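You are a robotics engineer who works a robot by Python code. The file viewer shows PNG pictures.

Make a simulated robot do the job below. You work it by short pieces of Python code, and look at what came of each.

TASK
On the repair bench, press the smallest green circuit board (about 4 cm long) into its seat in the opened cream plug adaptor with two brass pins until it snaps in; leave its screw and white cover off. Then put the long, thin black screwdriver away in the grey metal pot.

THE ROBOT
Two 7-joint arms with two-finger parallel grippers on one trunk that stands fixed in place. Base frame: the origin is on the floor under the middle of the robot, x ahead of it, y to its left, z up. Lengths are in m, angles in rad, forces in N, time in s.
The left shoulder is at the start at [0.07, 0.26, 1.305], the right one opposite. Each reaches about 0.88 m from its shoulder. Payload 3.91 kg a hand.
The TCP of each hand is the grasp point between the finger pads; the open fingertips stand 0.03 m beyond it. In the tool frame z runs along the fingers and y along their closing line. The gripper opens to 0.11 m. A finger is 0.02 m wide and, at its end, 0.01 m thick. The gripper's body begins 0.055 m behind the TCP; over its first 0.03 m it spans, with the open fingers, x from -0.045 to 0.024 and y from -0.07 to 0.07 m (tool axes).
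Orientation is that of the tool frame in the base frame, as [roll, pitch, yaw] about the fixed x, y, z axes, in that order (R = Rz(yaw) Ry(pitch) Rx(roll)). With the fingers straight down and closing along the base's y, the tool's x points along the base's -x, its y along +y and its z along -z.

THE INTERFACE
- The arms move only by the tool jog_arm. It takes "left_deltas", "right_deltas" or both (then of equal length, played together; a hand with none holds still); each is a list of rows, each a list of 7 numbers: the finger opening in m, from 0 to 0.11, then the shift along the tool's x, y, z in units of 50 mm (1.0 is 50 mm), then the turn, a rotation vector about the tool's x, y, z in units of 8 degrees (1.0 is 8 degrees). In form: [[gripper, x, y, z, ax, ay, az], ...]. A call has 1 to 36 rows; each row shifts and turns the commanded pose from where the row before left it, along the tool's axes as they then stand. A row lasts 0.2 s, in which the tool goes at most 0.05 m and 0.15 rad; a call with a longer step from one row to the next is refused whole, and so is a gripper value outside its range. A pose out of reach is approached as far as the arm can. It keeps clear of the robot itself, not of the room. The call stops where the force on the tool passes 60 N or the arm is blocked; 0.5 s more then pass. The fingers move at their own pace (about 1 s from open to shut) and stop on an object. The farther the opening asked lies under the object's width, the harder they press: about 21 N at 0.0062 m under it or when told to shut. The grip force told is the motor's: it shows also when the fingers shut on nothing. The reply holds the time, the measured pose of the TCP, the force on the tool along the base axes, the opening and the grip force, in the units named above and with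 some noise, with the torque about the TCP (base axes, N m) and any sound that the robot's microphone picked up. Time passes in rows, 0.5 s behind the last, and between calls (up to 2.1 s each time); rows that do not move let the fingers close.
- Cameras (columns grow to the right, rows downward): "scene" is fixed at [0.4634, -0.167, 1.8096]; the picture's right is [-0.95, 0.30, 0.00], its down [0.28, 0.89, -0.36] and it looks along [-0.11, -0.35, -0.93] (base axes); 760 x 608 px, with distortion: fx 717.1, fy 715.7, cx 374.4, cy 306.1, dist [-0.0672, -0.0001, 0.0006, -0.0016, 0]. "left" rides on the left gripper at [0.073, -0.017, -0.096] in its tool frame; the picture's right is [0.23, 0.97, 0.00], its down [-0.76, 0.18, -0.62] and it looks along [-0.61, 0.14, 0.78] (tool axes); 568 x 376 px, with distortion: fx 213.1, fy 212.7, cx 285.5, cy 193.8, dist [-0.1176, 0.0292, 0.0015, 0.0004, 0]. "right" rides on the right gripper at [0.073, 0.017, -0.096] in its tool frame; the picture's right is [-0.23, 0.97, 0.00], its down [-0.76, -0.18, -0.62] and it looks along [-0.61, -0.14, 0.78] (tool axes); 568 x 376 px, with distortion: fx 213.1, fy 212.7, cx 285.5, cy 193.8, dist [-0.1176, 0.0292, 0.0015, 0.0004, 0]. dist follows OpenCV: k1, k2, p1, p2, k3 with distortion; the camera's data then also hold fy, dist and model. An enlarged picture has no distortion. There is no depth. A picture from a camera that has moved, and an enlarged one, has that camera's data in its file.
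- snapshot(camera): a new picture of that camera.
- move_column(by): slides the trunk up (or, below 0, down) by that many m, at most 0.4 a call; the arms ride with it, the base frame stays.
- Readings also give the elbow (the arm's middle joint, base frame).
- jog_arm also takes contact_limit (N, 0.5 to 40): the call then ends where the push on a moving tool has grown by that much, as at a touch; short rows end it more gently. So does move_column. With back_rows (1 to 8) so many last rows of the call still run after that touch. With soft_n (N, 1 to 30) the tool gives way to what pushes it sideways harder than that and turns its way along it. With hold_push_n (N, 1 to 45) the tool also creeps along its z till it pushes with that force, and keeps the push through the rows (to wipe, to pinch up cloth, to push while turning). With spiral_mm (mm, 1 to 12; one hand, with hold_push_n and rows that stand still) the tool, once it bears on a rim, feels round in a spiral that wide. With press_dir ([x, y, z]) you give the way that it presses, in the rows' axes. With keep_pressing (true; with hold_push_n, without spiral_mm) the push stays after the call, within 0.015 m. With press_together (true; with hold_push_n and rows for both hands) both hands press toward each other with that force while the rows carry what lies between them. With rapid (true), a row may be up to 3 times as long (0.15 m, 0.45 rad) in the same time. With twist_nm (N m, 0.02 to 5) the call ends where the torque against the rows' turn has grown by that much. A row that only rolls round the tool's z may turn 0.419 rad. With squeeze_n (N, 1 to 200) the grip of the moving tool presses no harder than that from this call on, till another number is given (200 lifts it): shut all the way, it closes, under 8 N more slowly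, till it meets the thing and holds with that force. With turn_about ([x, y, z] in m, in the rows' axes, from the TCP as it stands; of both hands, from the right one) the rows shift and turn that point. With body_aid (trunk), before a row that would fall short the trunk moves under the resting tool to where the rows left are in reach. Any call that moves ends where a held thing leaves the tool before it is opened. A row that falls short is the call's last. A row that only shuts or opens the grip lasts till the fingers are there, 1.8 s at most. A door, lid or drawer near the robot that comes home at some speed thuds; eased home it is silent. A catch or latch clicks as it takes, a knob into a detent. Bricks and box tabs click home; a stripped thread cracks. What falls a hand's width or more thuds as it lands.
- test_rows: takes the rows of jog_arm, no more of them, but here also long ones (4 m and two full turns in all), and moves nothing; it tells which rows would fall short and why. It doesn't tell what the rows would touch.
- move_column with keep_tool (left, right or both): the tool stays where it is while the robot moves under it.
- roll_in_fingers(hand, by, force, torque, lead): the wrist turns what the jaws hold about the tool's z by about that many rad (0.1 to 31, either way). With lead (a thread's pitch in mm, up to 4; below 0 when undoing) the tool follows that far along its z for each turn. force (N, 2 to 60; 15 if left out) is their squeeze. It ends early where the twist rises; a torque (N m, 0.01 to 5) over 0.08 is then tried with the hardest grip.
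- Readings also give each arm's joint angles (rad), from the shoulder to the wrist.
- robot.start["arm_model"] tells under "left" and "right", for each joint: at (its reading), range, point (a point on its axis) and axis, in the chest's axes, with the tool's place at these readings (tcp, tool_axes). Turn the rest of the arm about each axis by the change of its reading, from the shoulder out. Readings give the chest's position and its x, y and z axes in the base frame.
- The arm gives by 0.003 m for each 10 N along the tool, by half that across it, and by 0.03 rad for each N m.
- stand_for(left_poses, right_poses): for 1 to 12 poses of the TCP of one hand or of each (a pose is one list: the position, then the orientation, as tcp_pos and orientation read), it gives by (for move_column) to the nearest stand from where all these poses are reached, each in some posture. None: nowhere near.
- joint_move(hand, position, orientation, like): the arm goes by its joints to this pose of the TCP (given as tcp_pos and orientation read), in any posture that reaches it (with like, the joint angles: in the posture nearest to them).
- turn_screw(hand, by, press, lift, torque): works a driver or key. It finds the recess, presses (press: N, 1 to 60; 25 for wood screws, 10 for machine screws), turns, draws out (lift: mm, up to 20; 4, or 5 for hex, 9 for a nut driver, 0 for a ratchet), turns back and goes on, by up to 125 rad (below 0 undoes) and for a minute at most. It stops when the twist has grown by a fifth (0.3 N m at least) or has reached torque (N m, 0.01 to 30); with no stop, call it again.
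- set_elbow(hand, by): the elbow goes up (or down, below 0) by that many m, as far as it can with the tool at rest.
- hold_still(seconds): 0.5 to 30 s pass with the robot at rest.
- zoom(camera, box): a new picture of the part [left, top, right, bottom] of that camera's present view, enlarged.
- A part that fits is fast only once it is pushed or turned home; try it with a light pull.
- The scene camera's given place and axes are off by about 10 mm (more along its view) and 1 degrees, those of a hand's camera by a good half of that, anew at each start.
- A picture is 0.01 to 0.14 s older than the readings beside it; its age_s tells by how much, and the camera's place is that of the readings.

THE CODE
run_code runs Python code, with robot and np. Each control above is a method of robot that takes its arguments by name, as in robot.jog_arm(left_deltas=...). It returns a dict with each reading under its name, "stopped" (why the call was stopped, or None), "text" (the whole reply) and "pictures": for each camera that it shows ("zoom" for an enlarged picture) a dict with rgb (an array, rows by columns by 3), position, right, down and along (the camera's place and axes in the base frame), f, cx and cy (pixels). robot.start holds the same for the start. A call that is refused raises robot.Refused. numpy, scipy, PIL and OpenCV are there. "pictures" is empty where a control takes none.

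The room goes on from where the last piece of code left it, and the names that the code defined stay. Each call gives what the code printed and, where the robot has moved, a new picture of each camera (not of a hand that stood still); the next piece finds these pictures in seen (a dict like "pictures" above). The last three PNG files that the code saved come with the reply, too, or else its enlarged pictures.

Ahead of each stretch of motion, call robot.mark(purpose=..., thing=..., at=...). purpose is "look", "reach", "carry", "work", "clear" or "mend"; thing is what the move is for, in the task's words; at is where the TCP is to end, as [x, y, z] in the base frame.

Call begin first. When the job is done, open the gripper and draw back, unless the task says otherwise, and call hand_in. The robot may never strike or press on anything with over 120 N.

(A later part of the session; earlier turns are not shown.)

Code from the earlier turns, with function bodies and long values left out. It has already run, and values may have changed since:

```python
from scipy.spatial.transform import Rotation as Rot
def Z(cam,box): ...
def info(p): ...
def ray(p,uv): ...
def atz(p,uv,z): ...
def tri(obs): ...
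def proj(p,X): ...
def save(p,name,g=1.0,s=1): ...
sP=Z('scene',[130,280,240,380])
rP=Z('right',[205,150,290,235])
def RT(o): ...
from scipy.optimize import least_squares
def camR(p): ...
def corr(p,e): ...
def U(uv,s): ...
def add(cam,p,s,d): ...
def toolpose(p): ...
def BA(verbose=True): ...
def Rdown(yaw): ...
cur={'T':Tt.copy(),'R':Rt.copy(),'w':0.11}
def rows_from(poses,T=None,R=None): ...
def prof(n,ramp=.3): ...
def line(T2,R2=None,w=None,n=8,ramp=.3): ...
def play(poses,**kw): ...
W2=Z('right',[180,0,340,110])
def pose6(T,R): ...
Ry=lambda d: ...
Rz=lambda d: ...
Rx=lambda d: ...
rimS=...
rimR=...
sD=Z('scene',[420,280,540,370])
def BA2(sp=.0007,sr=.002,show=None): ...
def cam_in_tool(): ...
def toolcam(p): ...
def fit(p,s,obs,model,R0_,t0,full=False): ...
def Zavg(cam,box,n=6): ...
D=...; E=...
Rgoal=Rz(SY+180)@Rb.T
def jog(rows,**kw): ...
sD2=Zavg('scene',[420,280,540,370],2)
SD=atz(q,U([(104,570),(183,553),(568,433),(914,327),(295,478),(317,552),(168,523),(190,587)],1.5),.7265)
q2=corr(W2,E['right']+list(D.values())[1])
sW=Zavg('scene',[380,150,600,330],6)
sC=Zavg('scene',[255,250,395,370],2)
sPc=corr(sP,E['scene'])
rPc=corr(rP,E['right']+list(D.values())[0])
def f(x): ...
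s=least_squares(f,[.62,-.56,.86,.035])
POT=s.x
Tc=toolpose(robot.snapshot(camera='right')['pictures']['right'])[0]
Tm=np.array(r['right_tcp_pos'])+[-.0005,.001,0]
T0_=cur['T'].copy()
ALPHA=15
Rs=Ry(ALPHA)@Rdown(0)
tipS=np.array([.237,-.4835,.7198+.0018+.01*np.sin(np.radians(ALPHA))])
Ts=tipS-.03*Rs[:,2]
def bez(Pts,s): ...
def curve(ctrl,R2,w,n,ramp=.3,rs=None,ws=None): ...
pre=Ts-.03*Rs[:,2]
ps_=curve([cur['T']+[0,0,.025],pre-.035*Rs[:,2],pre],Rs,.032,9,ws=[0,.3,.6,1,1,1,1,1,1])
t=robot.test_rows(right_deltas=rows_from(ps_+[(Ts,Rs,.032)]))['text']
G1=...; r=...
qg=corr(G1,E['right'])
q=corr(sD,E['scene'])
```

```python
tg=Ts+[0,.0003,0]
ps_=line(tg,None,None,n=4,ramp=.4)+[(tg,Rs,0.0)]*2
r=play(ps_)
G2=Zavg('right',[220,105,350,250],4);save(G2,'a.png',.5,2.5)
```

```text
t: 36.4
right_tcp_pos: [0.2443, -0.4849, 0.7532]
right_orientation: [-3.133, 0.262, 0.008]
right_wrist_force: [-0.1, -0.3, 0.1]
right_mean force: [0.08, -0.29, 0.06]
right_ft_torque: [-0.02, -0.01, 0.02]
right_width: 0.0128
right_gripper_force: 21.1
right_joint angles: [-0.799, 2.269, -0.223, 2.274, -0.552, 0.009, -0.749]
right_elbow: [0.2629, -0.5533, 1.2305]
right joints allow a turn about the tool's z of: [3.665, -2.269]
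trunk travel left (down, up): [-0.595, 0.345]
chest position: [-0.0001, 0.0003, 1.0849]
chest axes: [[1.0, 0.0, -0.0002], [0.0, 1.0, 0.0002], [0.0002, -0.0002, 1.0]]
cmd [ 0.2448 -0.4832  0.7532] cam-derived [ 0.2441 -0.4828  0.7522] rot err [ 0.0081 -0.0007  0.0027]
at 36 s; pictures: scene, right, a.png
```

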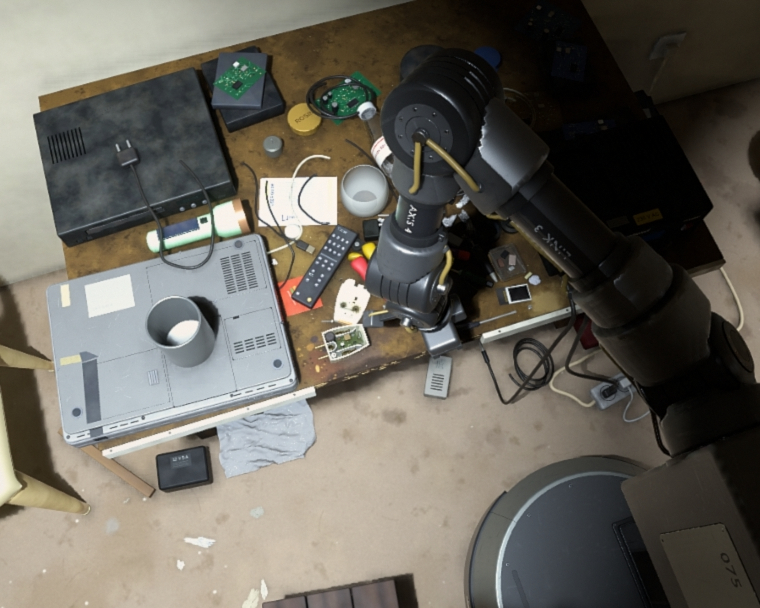

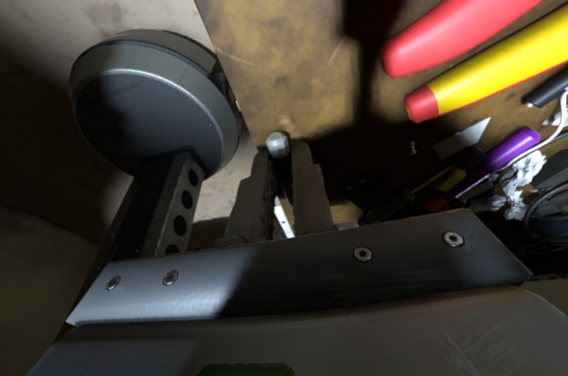

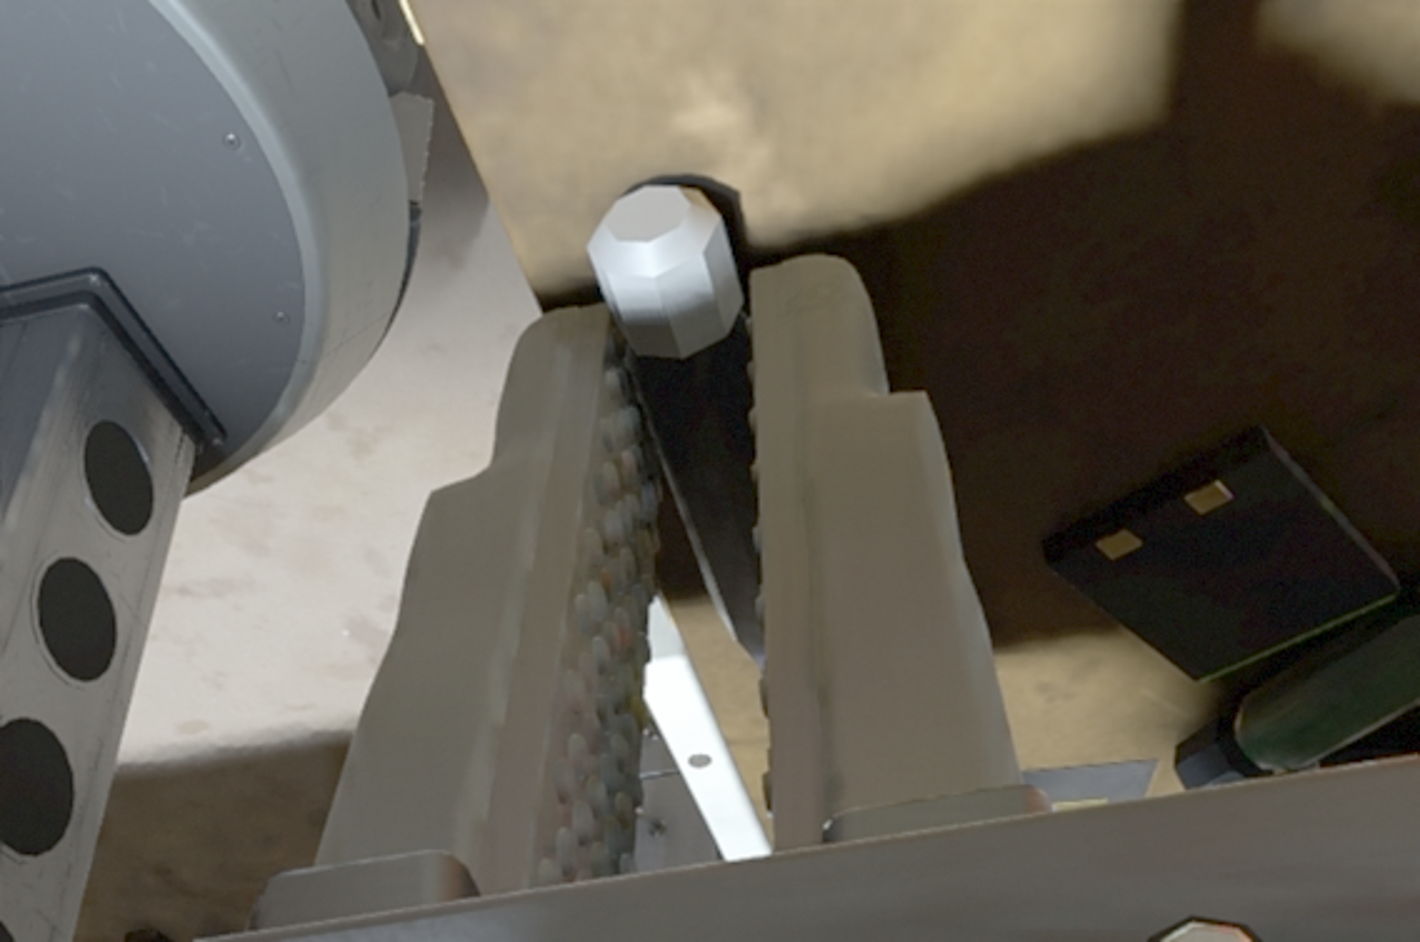

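```python
Tact=np.array([.2442,-.4835,.7527]);tipT=Rs.T@(np.array([.1123,-.4835,.726])-Tact);print(tipT)
Rp=Ry(-49)@Rdown(0)
Thov=POT[:3]+[-.010,0,.028]-Rp@tipT;Tfin=np.r_[POT[0]-.0206,POT[1],.767]-Rp@tipT;print(Thov,Tfin)
S=prof(20,.25)
ps_=curve([cur['T']+[.01,0,.17],Thov+[-.19,.04,.02],Thov],Rp,0.0,20,.25,rs=np.r_[0,0,0,prof(16,.3),1])
for T,R,w in ps_: print(T,T+R@tipT)
rows=np.array(rows_from(ps_));print(np.linalg.norm(rows[:,1:4],axis=1).max(),np.linalg.norm(rows[:,4:],axis=1).max())
t=robot.test_rows(right_deltas=rows_from(ps_+[(Tfin,Rp,0.)]))['text'];print(t)
tips=np.array([T+R@tipT for T,R,w in ps_])
ok=all(p[2]>.725 and (p[0]<.55 or p[2]>.88) for p in tips)
if ok and 'every row' in t:
    robot.mark(purpose='carry',thing='long, thin black screwdriver',at=[float(v) for v in Tfin])
    r=play(ps_)
    G3=Zavg('right',[220,105,350,250],2);save(G3,'a.png',.6,2.5)
    sP2=Z('scene',[90,260,260,396]);save(sP2,'b.png',.8,1.5)
```

```text
[-0.1205 -0.      0.0599]
[ 0.6499 -0.578   1.0209] [ 0.6393 -0.578   0.8973]
[ 0.245  -0.4832  0.7566] [ 0.1131 -0.4832  0.7299]
[ 0.246  -0.4833  0.7667] [ 0.1141 -0.4833  0.74  ]
[ 0.2486 -0.4838  0.7832] [ 0.1167 -0.4838  0.7565]
[ 0.2544 -0.485   0.8057] [ 0.1228 -0.485   0.7776]
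[ 0.2651 -0.4874  0.8334] [ 0.1344 -0.4874  0.8013]
[ 0.281  -0.4913  0.8625] [ 0.1521 -0.4913  0.8237]
[ 0.3008 -0.4961  0.8897] [ 0.1751 -0.4961  0.8416]
[ 0.3241 -0.5019  0.9149] [ 0.2035 -0.5019  0.8552]
[ 0.3506 -0.5084  0.9378] [ 0.2365 -0.5084  0.8664]
[ 0.3798 -0.5156  0.9583] [ 0.2734 -0.5156  0.8759]
[ 0.4115 -0.5233  0.9763] [ 0.3138 -0.5233  0.8837]
[ 0.4451 -0.5315  0.9915] [ 0.3571 -0.5315  0.8897]
[ 0.4805 -0.5399  1.004 ] [ 0.403  -0.5399  0.894 ]
[ 0.5171 -0.5485  1.0135] [ 0.451  -0.5485  0.8963]
[ 0.5546 -0.5571  1.0198] [ 0.4997 -0.5571  0.8969]
[ 0.5888 -0.5648  1.0227] [ 0.543  -0.5648  0.8962]
[ 0.6156 -0.5707  1.023 ] [ 0.5764 -0.5707  0.8943]
[ 0.6346 -0.5748  1.0222] [ 0.5995 -0.5748  0.8923]
[ 0.6461 -0.5772  1.0213] [ 0.6123 -0.5772  0.891 ]
[ 0.6499 -0.578   1.0209] [ 0.6161 -0.578   0.8906]
0.7801304746158545 0.7137546468401496
every row is in reach
t: 40.8
right_tcp_pos: [0.6505, -0.5784, 1.022]
right_orientation: [-3.131, -0.852, 0.0]
right_wrist_force: [-0.7, 0.7, -0.1]
right_ft_torque: [0.02, 0.03, -0.02]
right_width: 0.0128
right_gripper_force: 21.2
right_joint angles: [-0.572, 2.239, 0.143, 1.503, -0.251, 0.162, -0.923]
right_elbow: [0.2283, -0.5543, 1.2675]
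right joints allow a turn about the tool's z of: [4.363, -2.443]
trunk travel left (down, up): [-0.595, 0.345]
chest position: [-0.0001, 0.0003, 1.0848]
chest axes: [[1.0, 0.0, -0.0002], [0.0, 1.0, 0.0003], [0.0002, -0.0003, 1.0]]
cmd [ 0.6499 -0.578   1.0209] cam-derived [ 0.6511 -0.578   1.0219] rot err [0.0079 0.0002 0.0075]
at 41 s; pictures: scene, right, a.png, b.png
```

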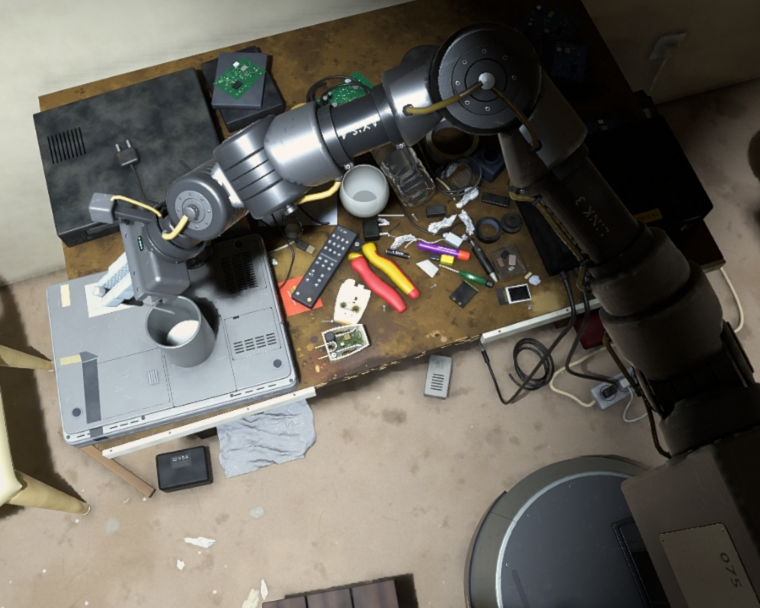

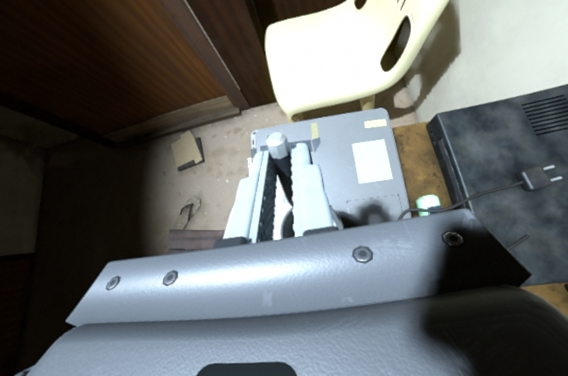

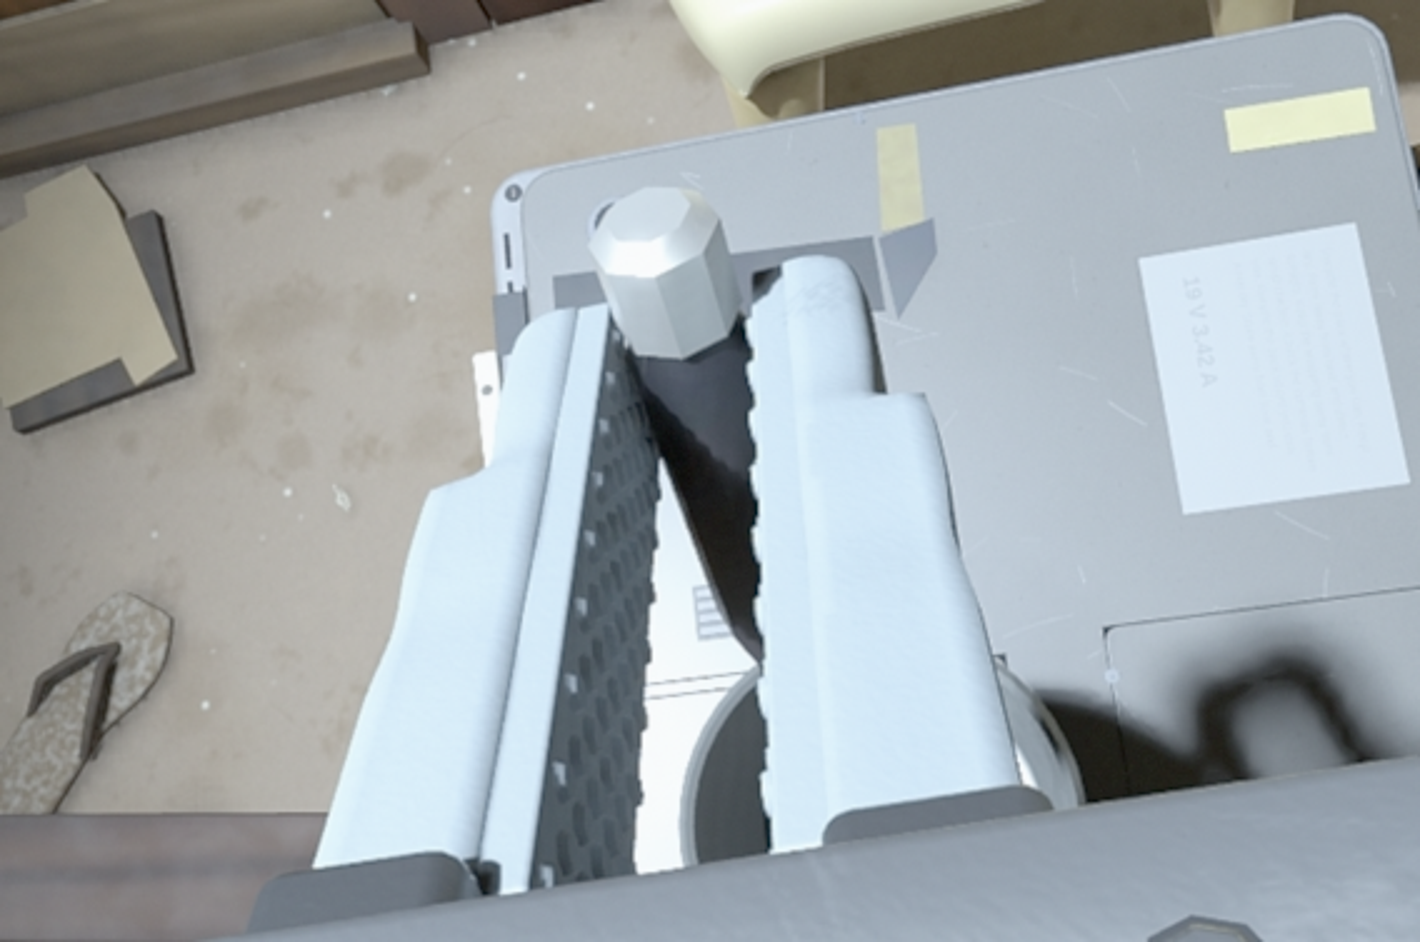

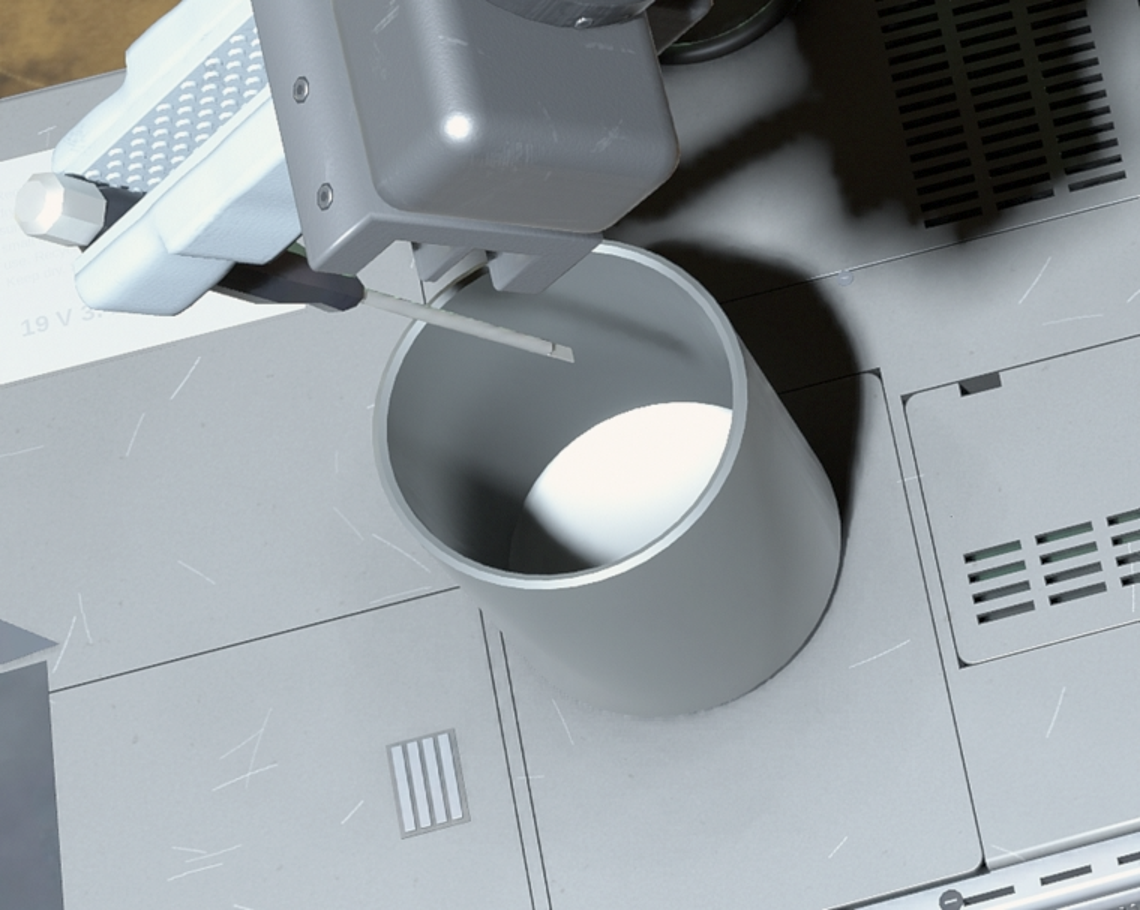

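```python
qg=corr(G3,E['right']);q=corr(sP2,E['scene'])
rimG=[(682,865),(680,800),(702,730),(755,668),(1003,662),(1055,722),(1084,798)]
print(np.linalg.norm(atz(qg,U(rimG,2.5),POT[2])[:,:2]-POT[:2],axis=1))
rimS2=[(372,430),(405,325),(605,238),(700,280),(748,385),(715,490),(640,565),(540,589),(430,548)]
def f(x):
    a=atz(q,U(rimS2,1.5),x[2]);b=atz(qg,U(rimG,2.5),x[2]);return np.linalg.norm(np.r_[a,b][:,:2]-x[:2],axis=1)-x[3]
s=least_squares(f,POT);print('pot',s.x,np.abs(s.fun).max())
Tn,Rn=toolpose(G3);tp=Tn+Rn@tipT;print('tip',tp,atz(q,U((574,355),1.5),tp[2]))
print('laptop',tri([(q,U((844,278),1.5)),(qg,U((1112,677),2.5))]))
```

```text
[0.0392 0.0393 0.0394 0.0395 0.0415 0.0411 0.0411]
pot [ 0.626  -0.579   0.8623  0.0402] 0.0007164703299405717
tip [ 0.6173 -0.5772  0.8916] [ 0.6156 -0.5771  0.8916]
laptop (array([ 0.6168, -0.6466,  0.7331]), [0.0418, 0.0418])
at 41 s; pictures: none, as the robot has not moved
```

```python
Tf=Tfin+[0,-.0015,-.001]
r=play(line(Tf+[0,0,.008],None,None,n=8,ramp=.35))
if r['stopped'] is None:
    r=play(line(Tf+[0,0,-.005],None,None,n=8,ramp=0),contact_limit=2)
G4=Zavg('right',[200,105,370,250],2);save(G4,'a.png',.7,2.5)
sP3=Z('scene',[110,270,250,382]);save(sP3,'b.png',.8,1.5)
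```

```text
t: 42.7
right_tcp_pos: [0.6383, -0.5812, 0.9044]
right_orientation: [-3.131, -0.855, -0.001]
right_wrist_force: [0.1, -0.2, -0.9]
right_ft_torque: [0.02, 0.03, 0.0]
right_width: 0.0128
right_gripper_force: 21.3
right_joint angles: [-0.799, 2.149, 0.157, 1.552, -0.082, -0.019, -0.995]
right_elbow: [0.2453, -0.5762, 1.2108]
right joints allow a turn about the tool's z of: [4.189, -2.443]
trunk travel left (down, up): [-0.595, 0.345]
chest position: [-0.0001, 0.0002, 1.0848]
chest axes: [[1.0, 0.0, -0.0002], [0.0, 1.0, 0.0003], [0.0002, -0.0003, 1.0]]
cmd [ 0.6393 -0.5795  0.9043] cam-derived [ 0.6378 -0.5795  0.9038] rot err [ 0.007  -0.0011  0.0059]
t: 44.7
right_tcp_pos: [0.6392, -0.5819, 0.8967]
right_orientation: [-3.131, -0.853, 0.001]
right_wrist_force: [-0.2, 0.8, 0.1]
right_ft_torque: [-0.04, -0.01, -0.02]
right_width: 0.0128
right_gripper_force: 21.0
right_joint angles: [-0.826, 2.149, 0.164, 1.545, -0.066, -0.026, -0.998]
right_elbow: [0.2471, -0.5741, 1.2078]
right joints allow a turn about the tool's z of: [4.189, -2.443]
trunk travel left (down, up): [-0.595, 0.345]
chest position: [-0.0002, 0.0003, 1.0848]
chest axes: [[1.0, 0.0, -0.0001], [0.0, 1.0, 0.0003], [0.0001, -0.0003, 1.0]]
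stopped in row 8 (right hand): the force on the tool changed by as much as was asked; the commanded pose now lies on the row's line, as far along as the tool got
cmd [ 0.6393 -0.5795  0.8913] cam-derived [ 0.6378 -0.5797  0.8972] rot err [0.0069 0.0018 0.0067]
at 45 s; pictures: scene, right, a.png, b.png
```

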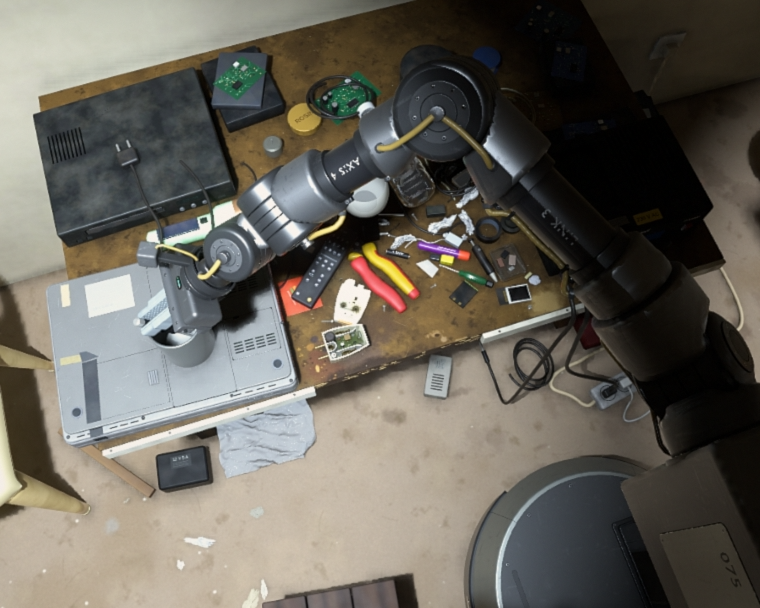

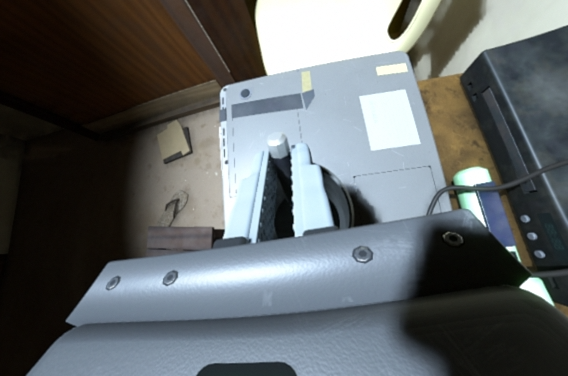

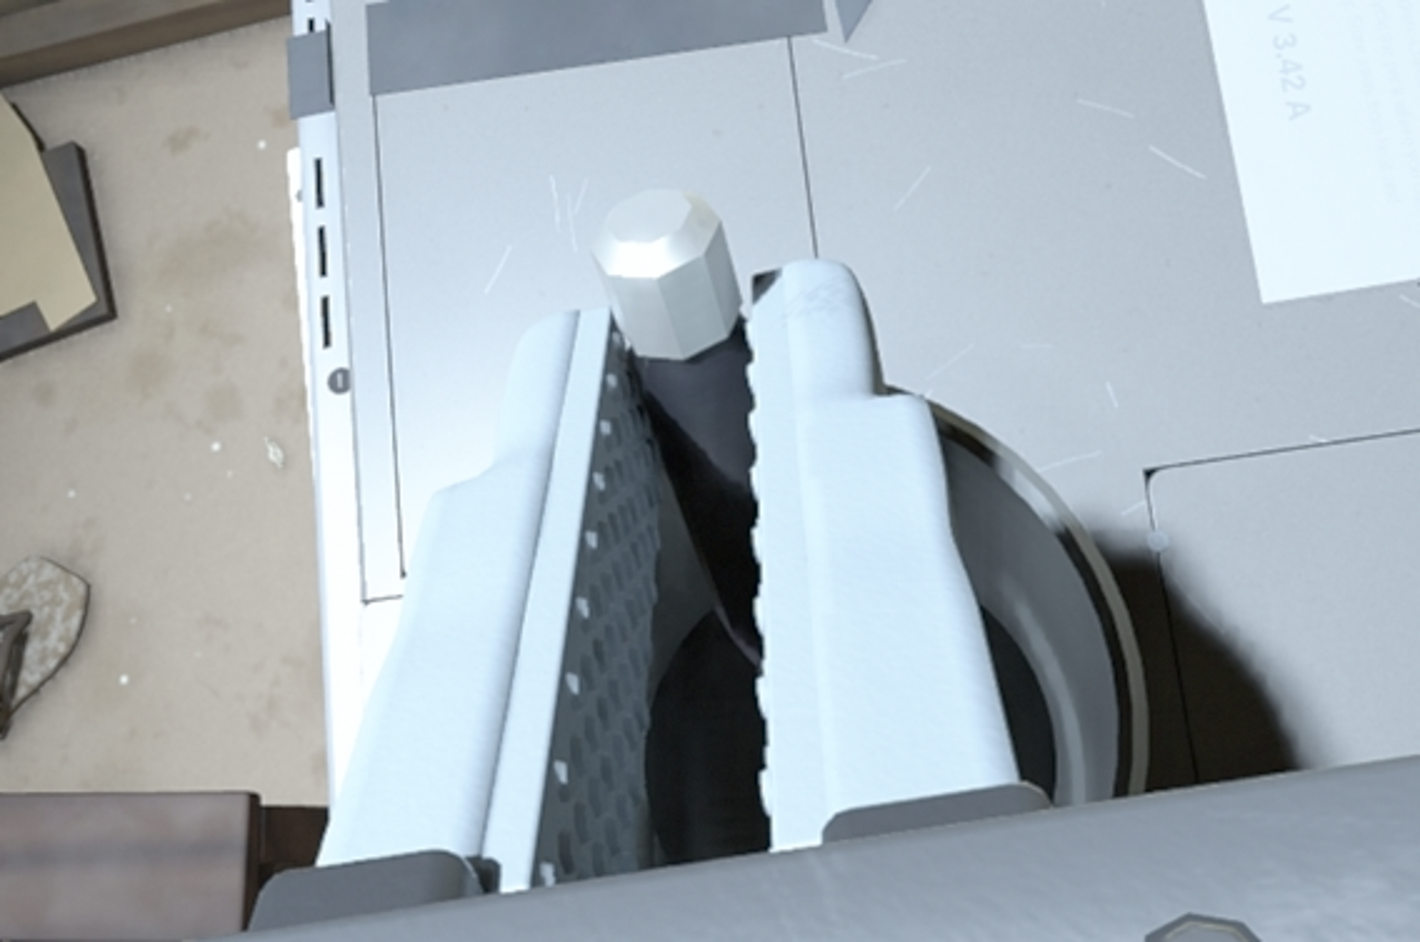

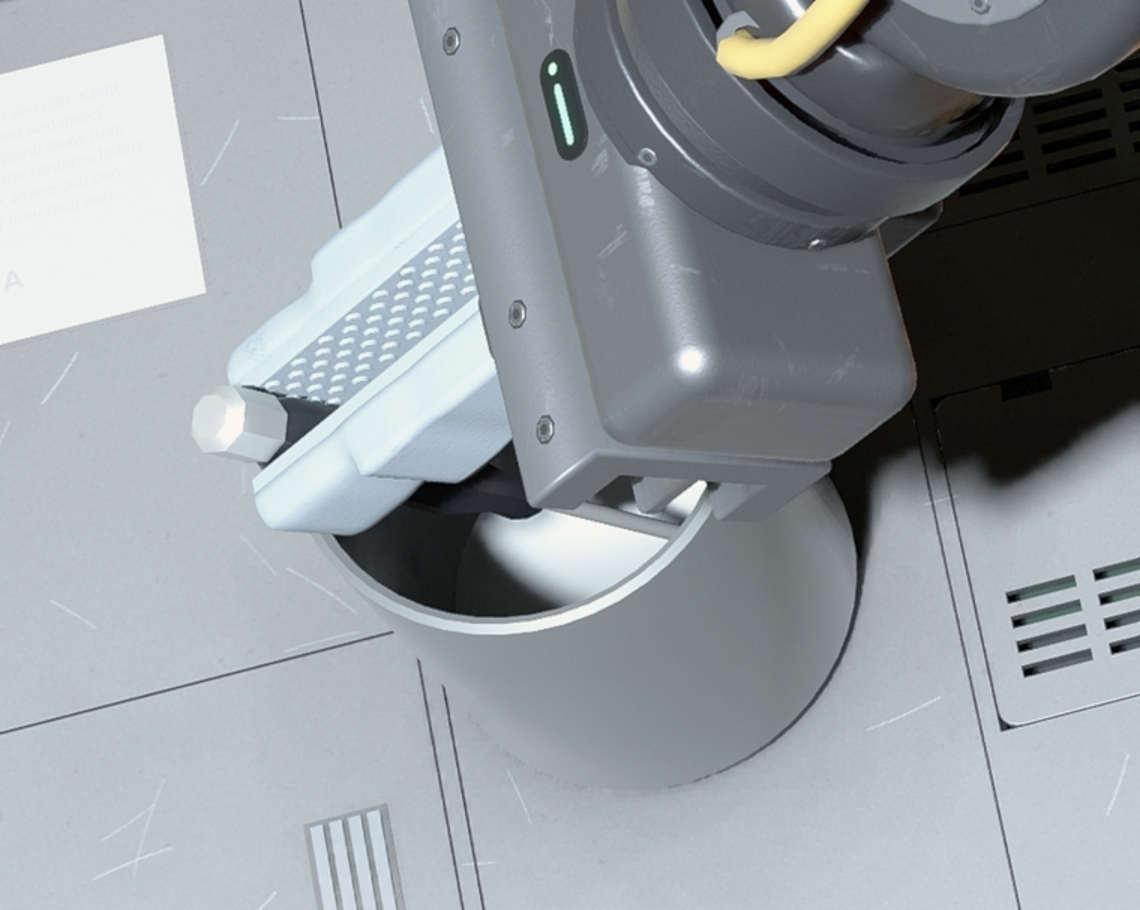

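```python
cur.update(T=np.array([.6385,-.580,.897]),R=Rp.copy(),w=0.0)
Tend=cur['T']-.11*Rp[:,2]+[0,0,.02]
robot.mark(purpose='clear',thing='long, thin black screwdriver',at=[float(v) for v in Tend])
ps_=[(cur['T'].copy(),Rp,.026)]*2;cur['w']=.026
ps_+=line(Tend,None,.05,n=7,ramp=.4)
r=play(ps_)
G5=Zavg('right',[200,105,370,250],2);save(G5,'a.png',.7,2)
save(Z('scene',[110,270,250,382]),'b.png',.8,1.5)
save(Z('scene',[300,262,450,382]),'c.png',.8,1.5)
```

```text
t: 47.3
right_tcp_pos: [0.5585, -0.5793, 0.9862]
right_orientation: [3.14, -0.857, 0.003]
right_wrist_force: [0.1, 0.4, 0.6]
right_ft_torque: [-0.03, -0.02, 0.0]
right_width: 0.0489
right_gripper_force: 0.1
right_joint angles: [-0.227, 2.07, -0.115, 1.831, -0.312, -0.023, -1.044]
right_elbow: [0.1374, -0.5945, 1.2503]
right joints allow a turn about the tool's z of: [4.189, -2.269]
trunk travel left (down, up): [-0.595, 0.345]
chest position: [-0.0001, 0.0003, 1.0848]
chest axes: [[1.0, 0.0, -0.0002], [0.0, 1.0, 0.0002], [0.0002, -0.0002, 1.0]]
cmd [ 0.5555 -0.58    0.9892] cam-derived [ 0.5581 -0.5782  0.9863] rot err [-0.0012 -0.0038  0.001 ]
at 47 s; pictures: scene, right, a.png, b.png, c.png
```

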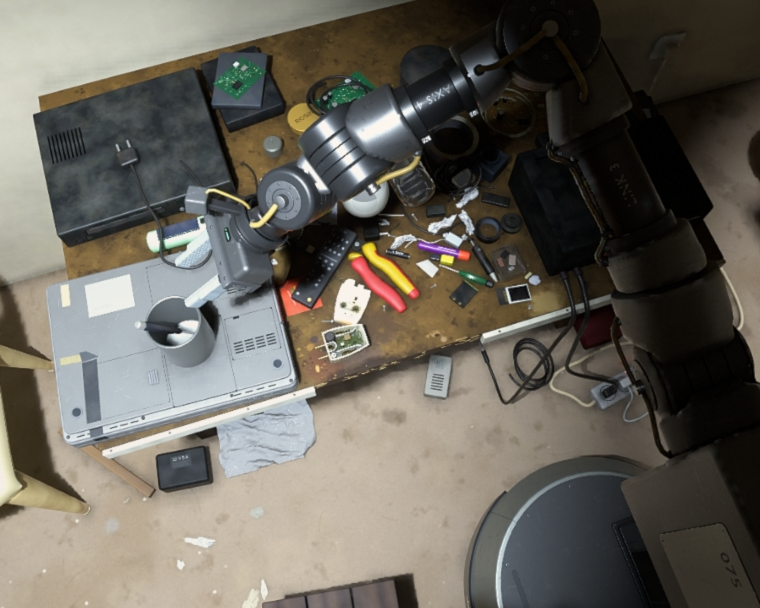

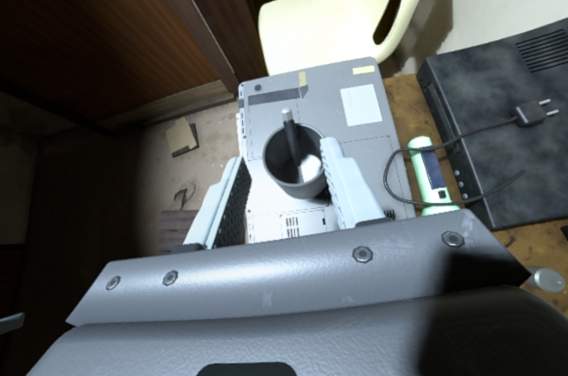

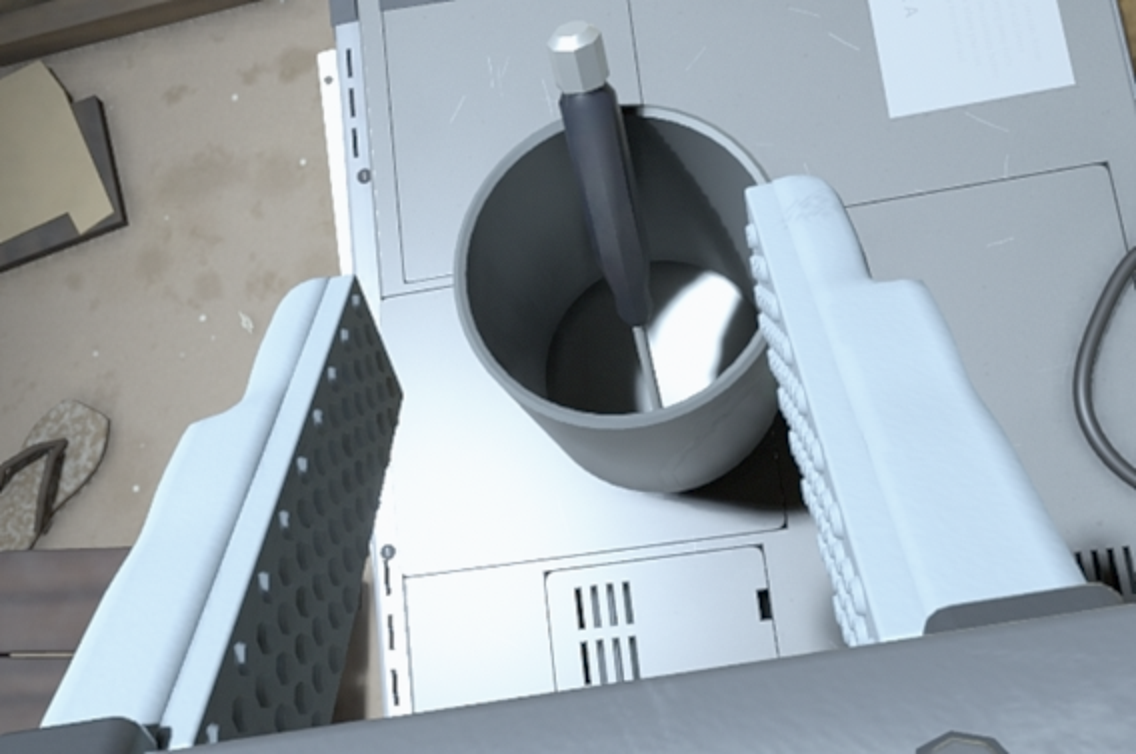

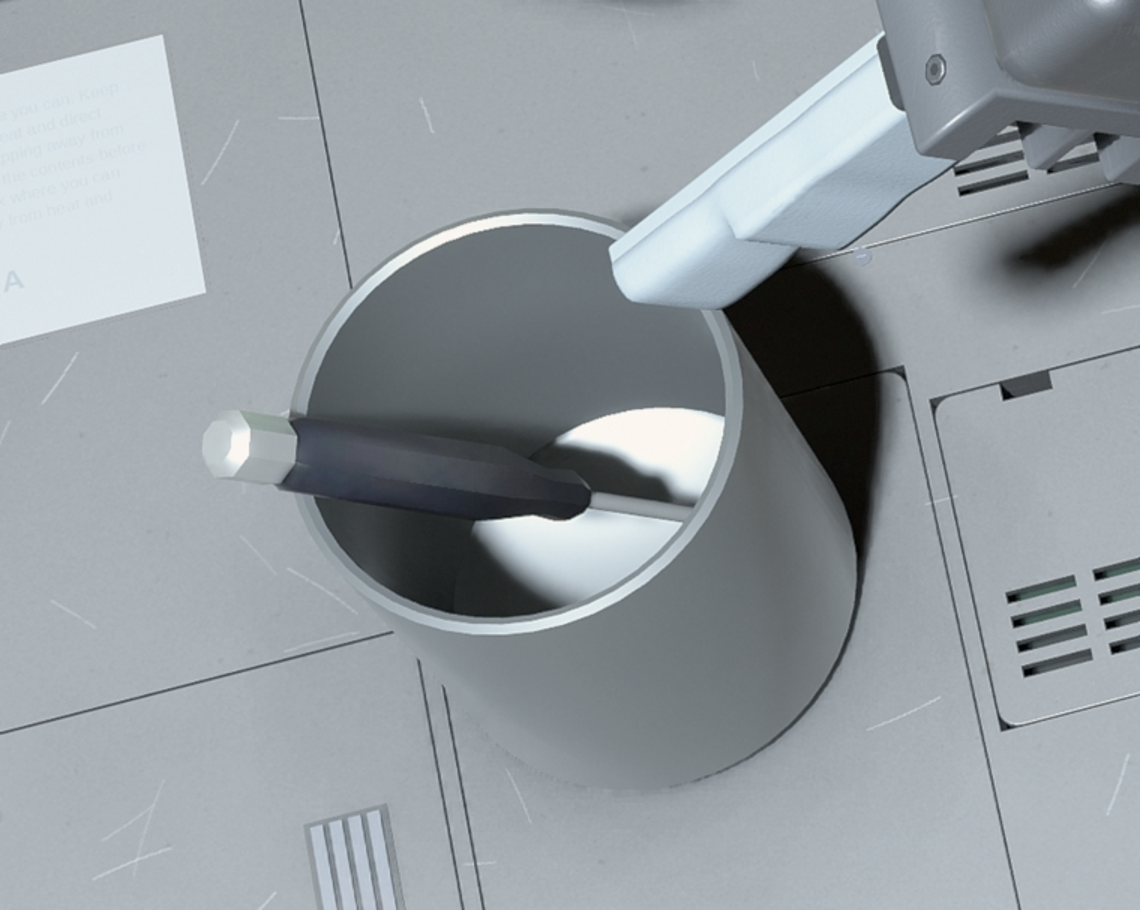

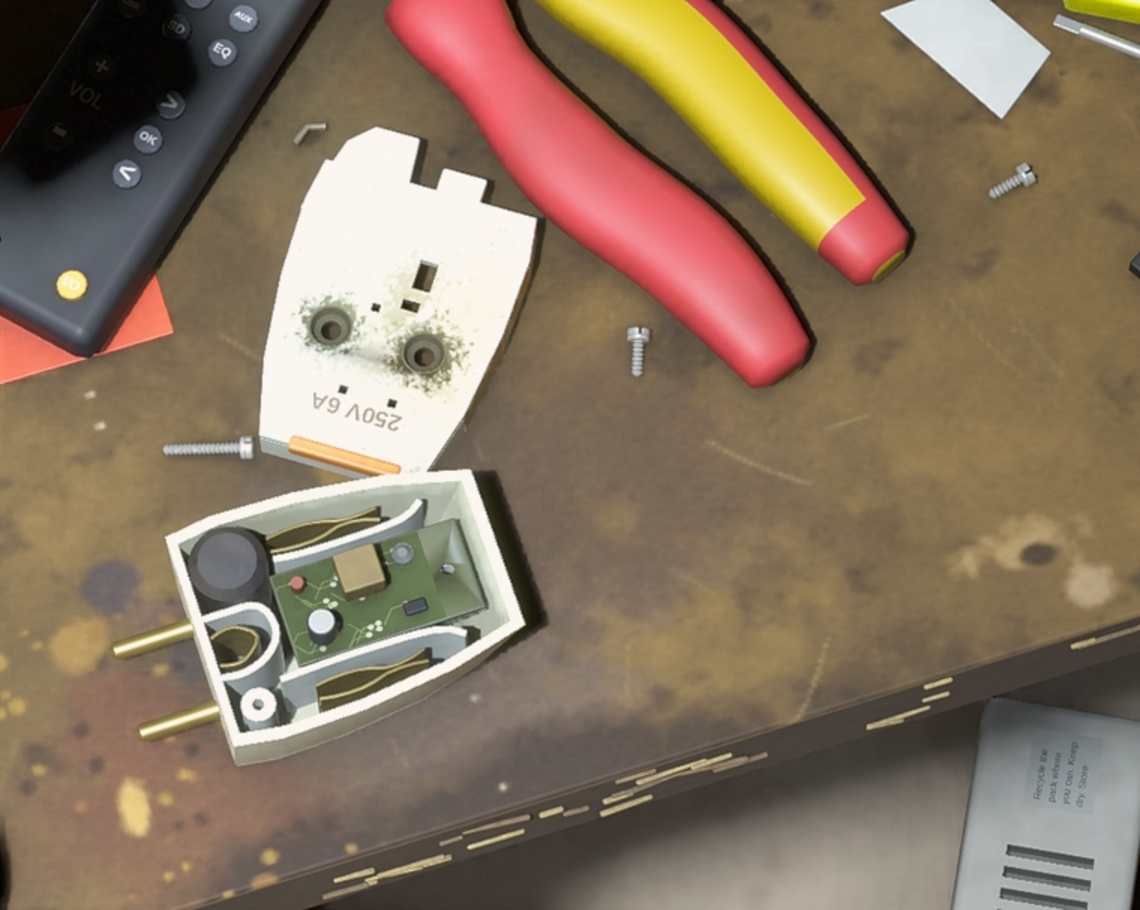

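Request:
hand_in()

```text
Handed in.
```

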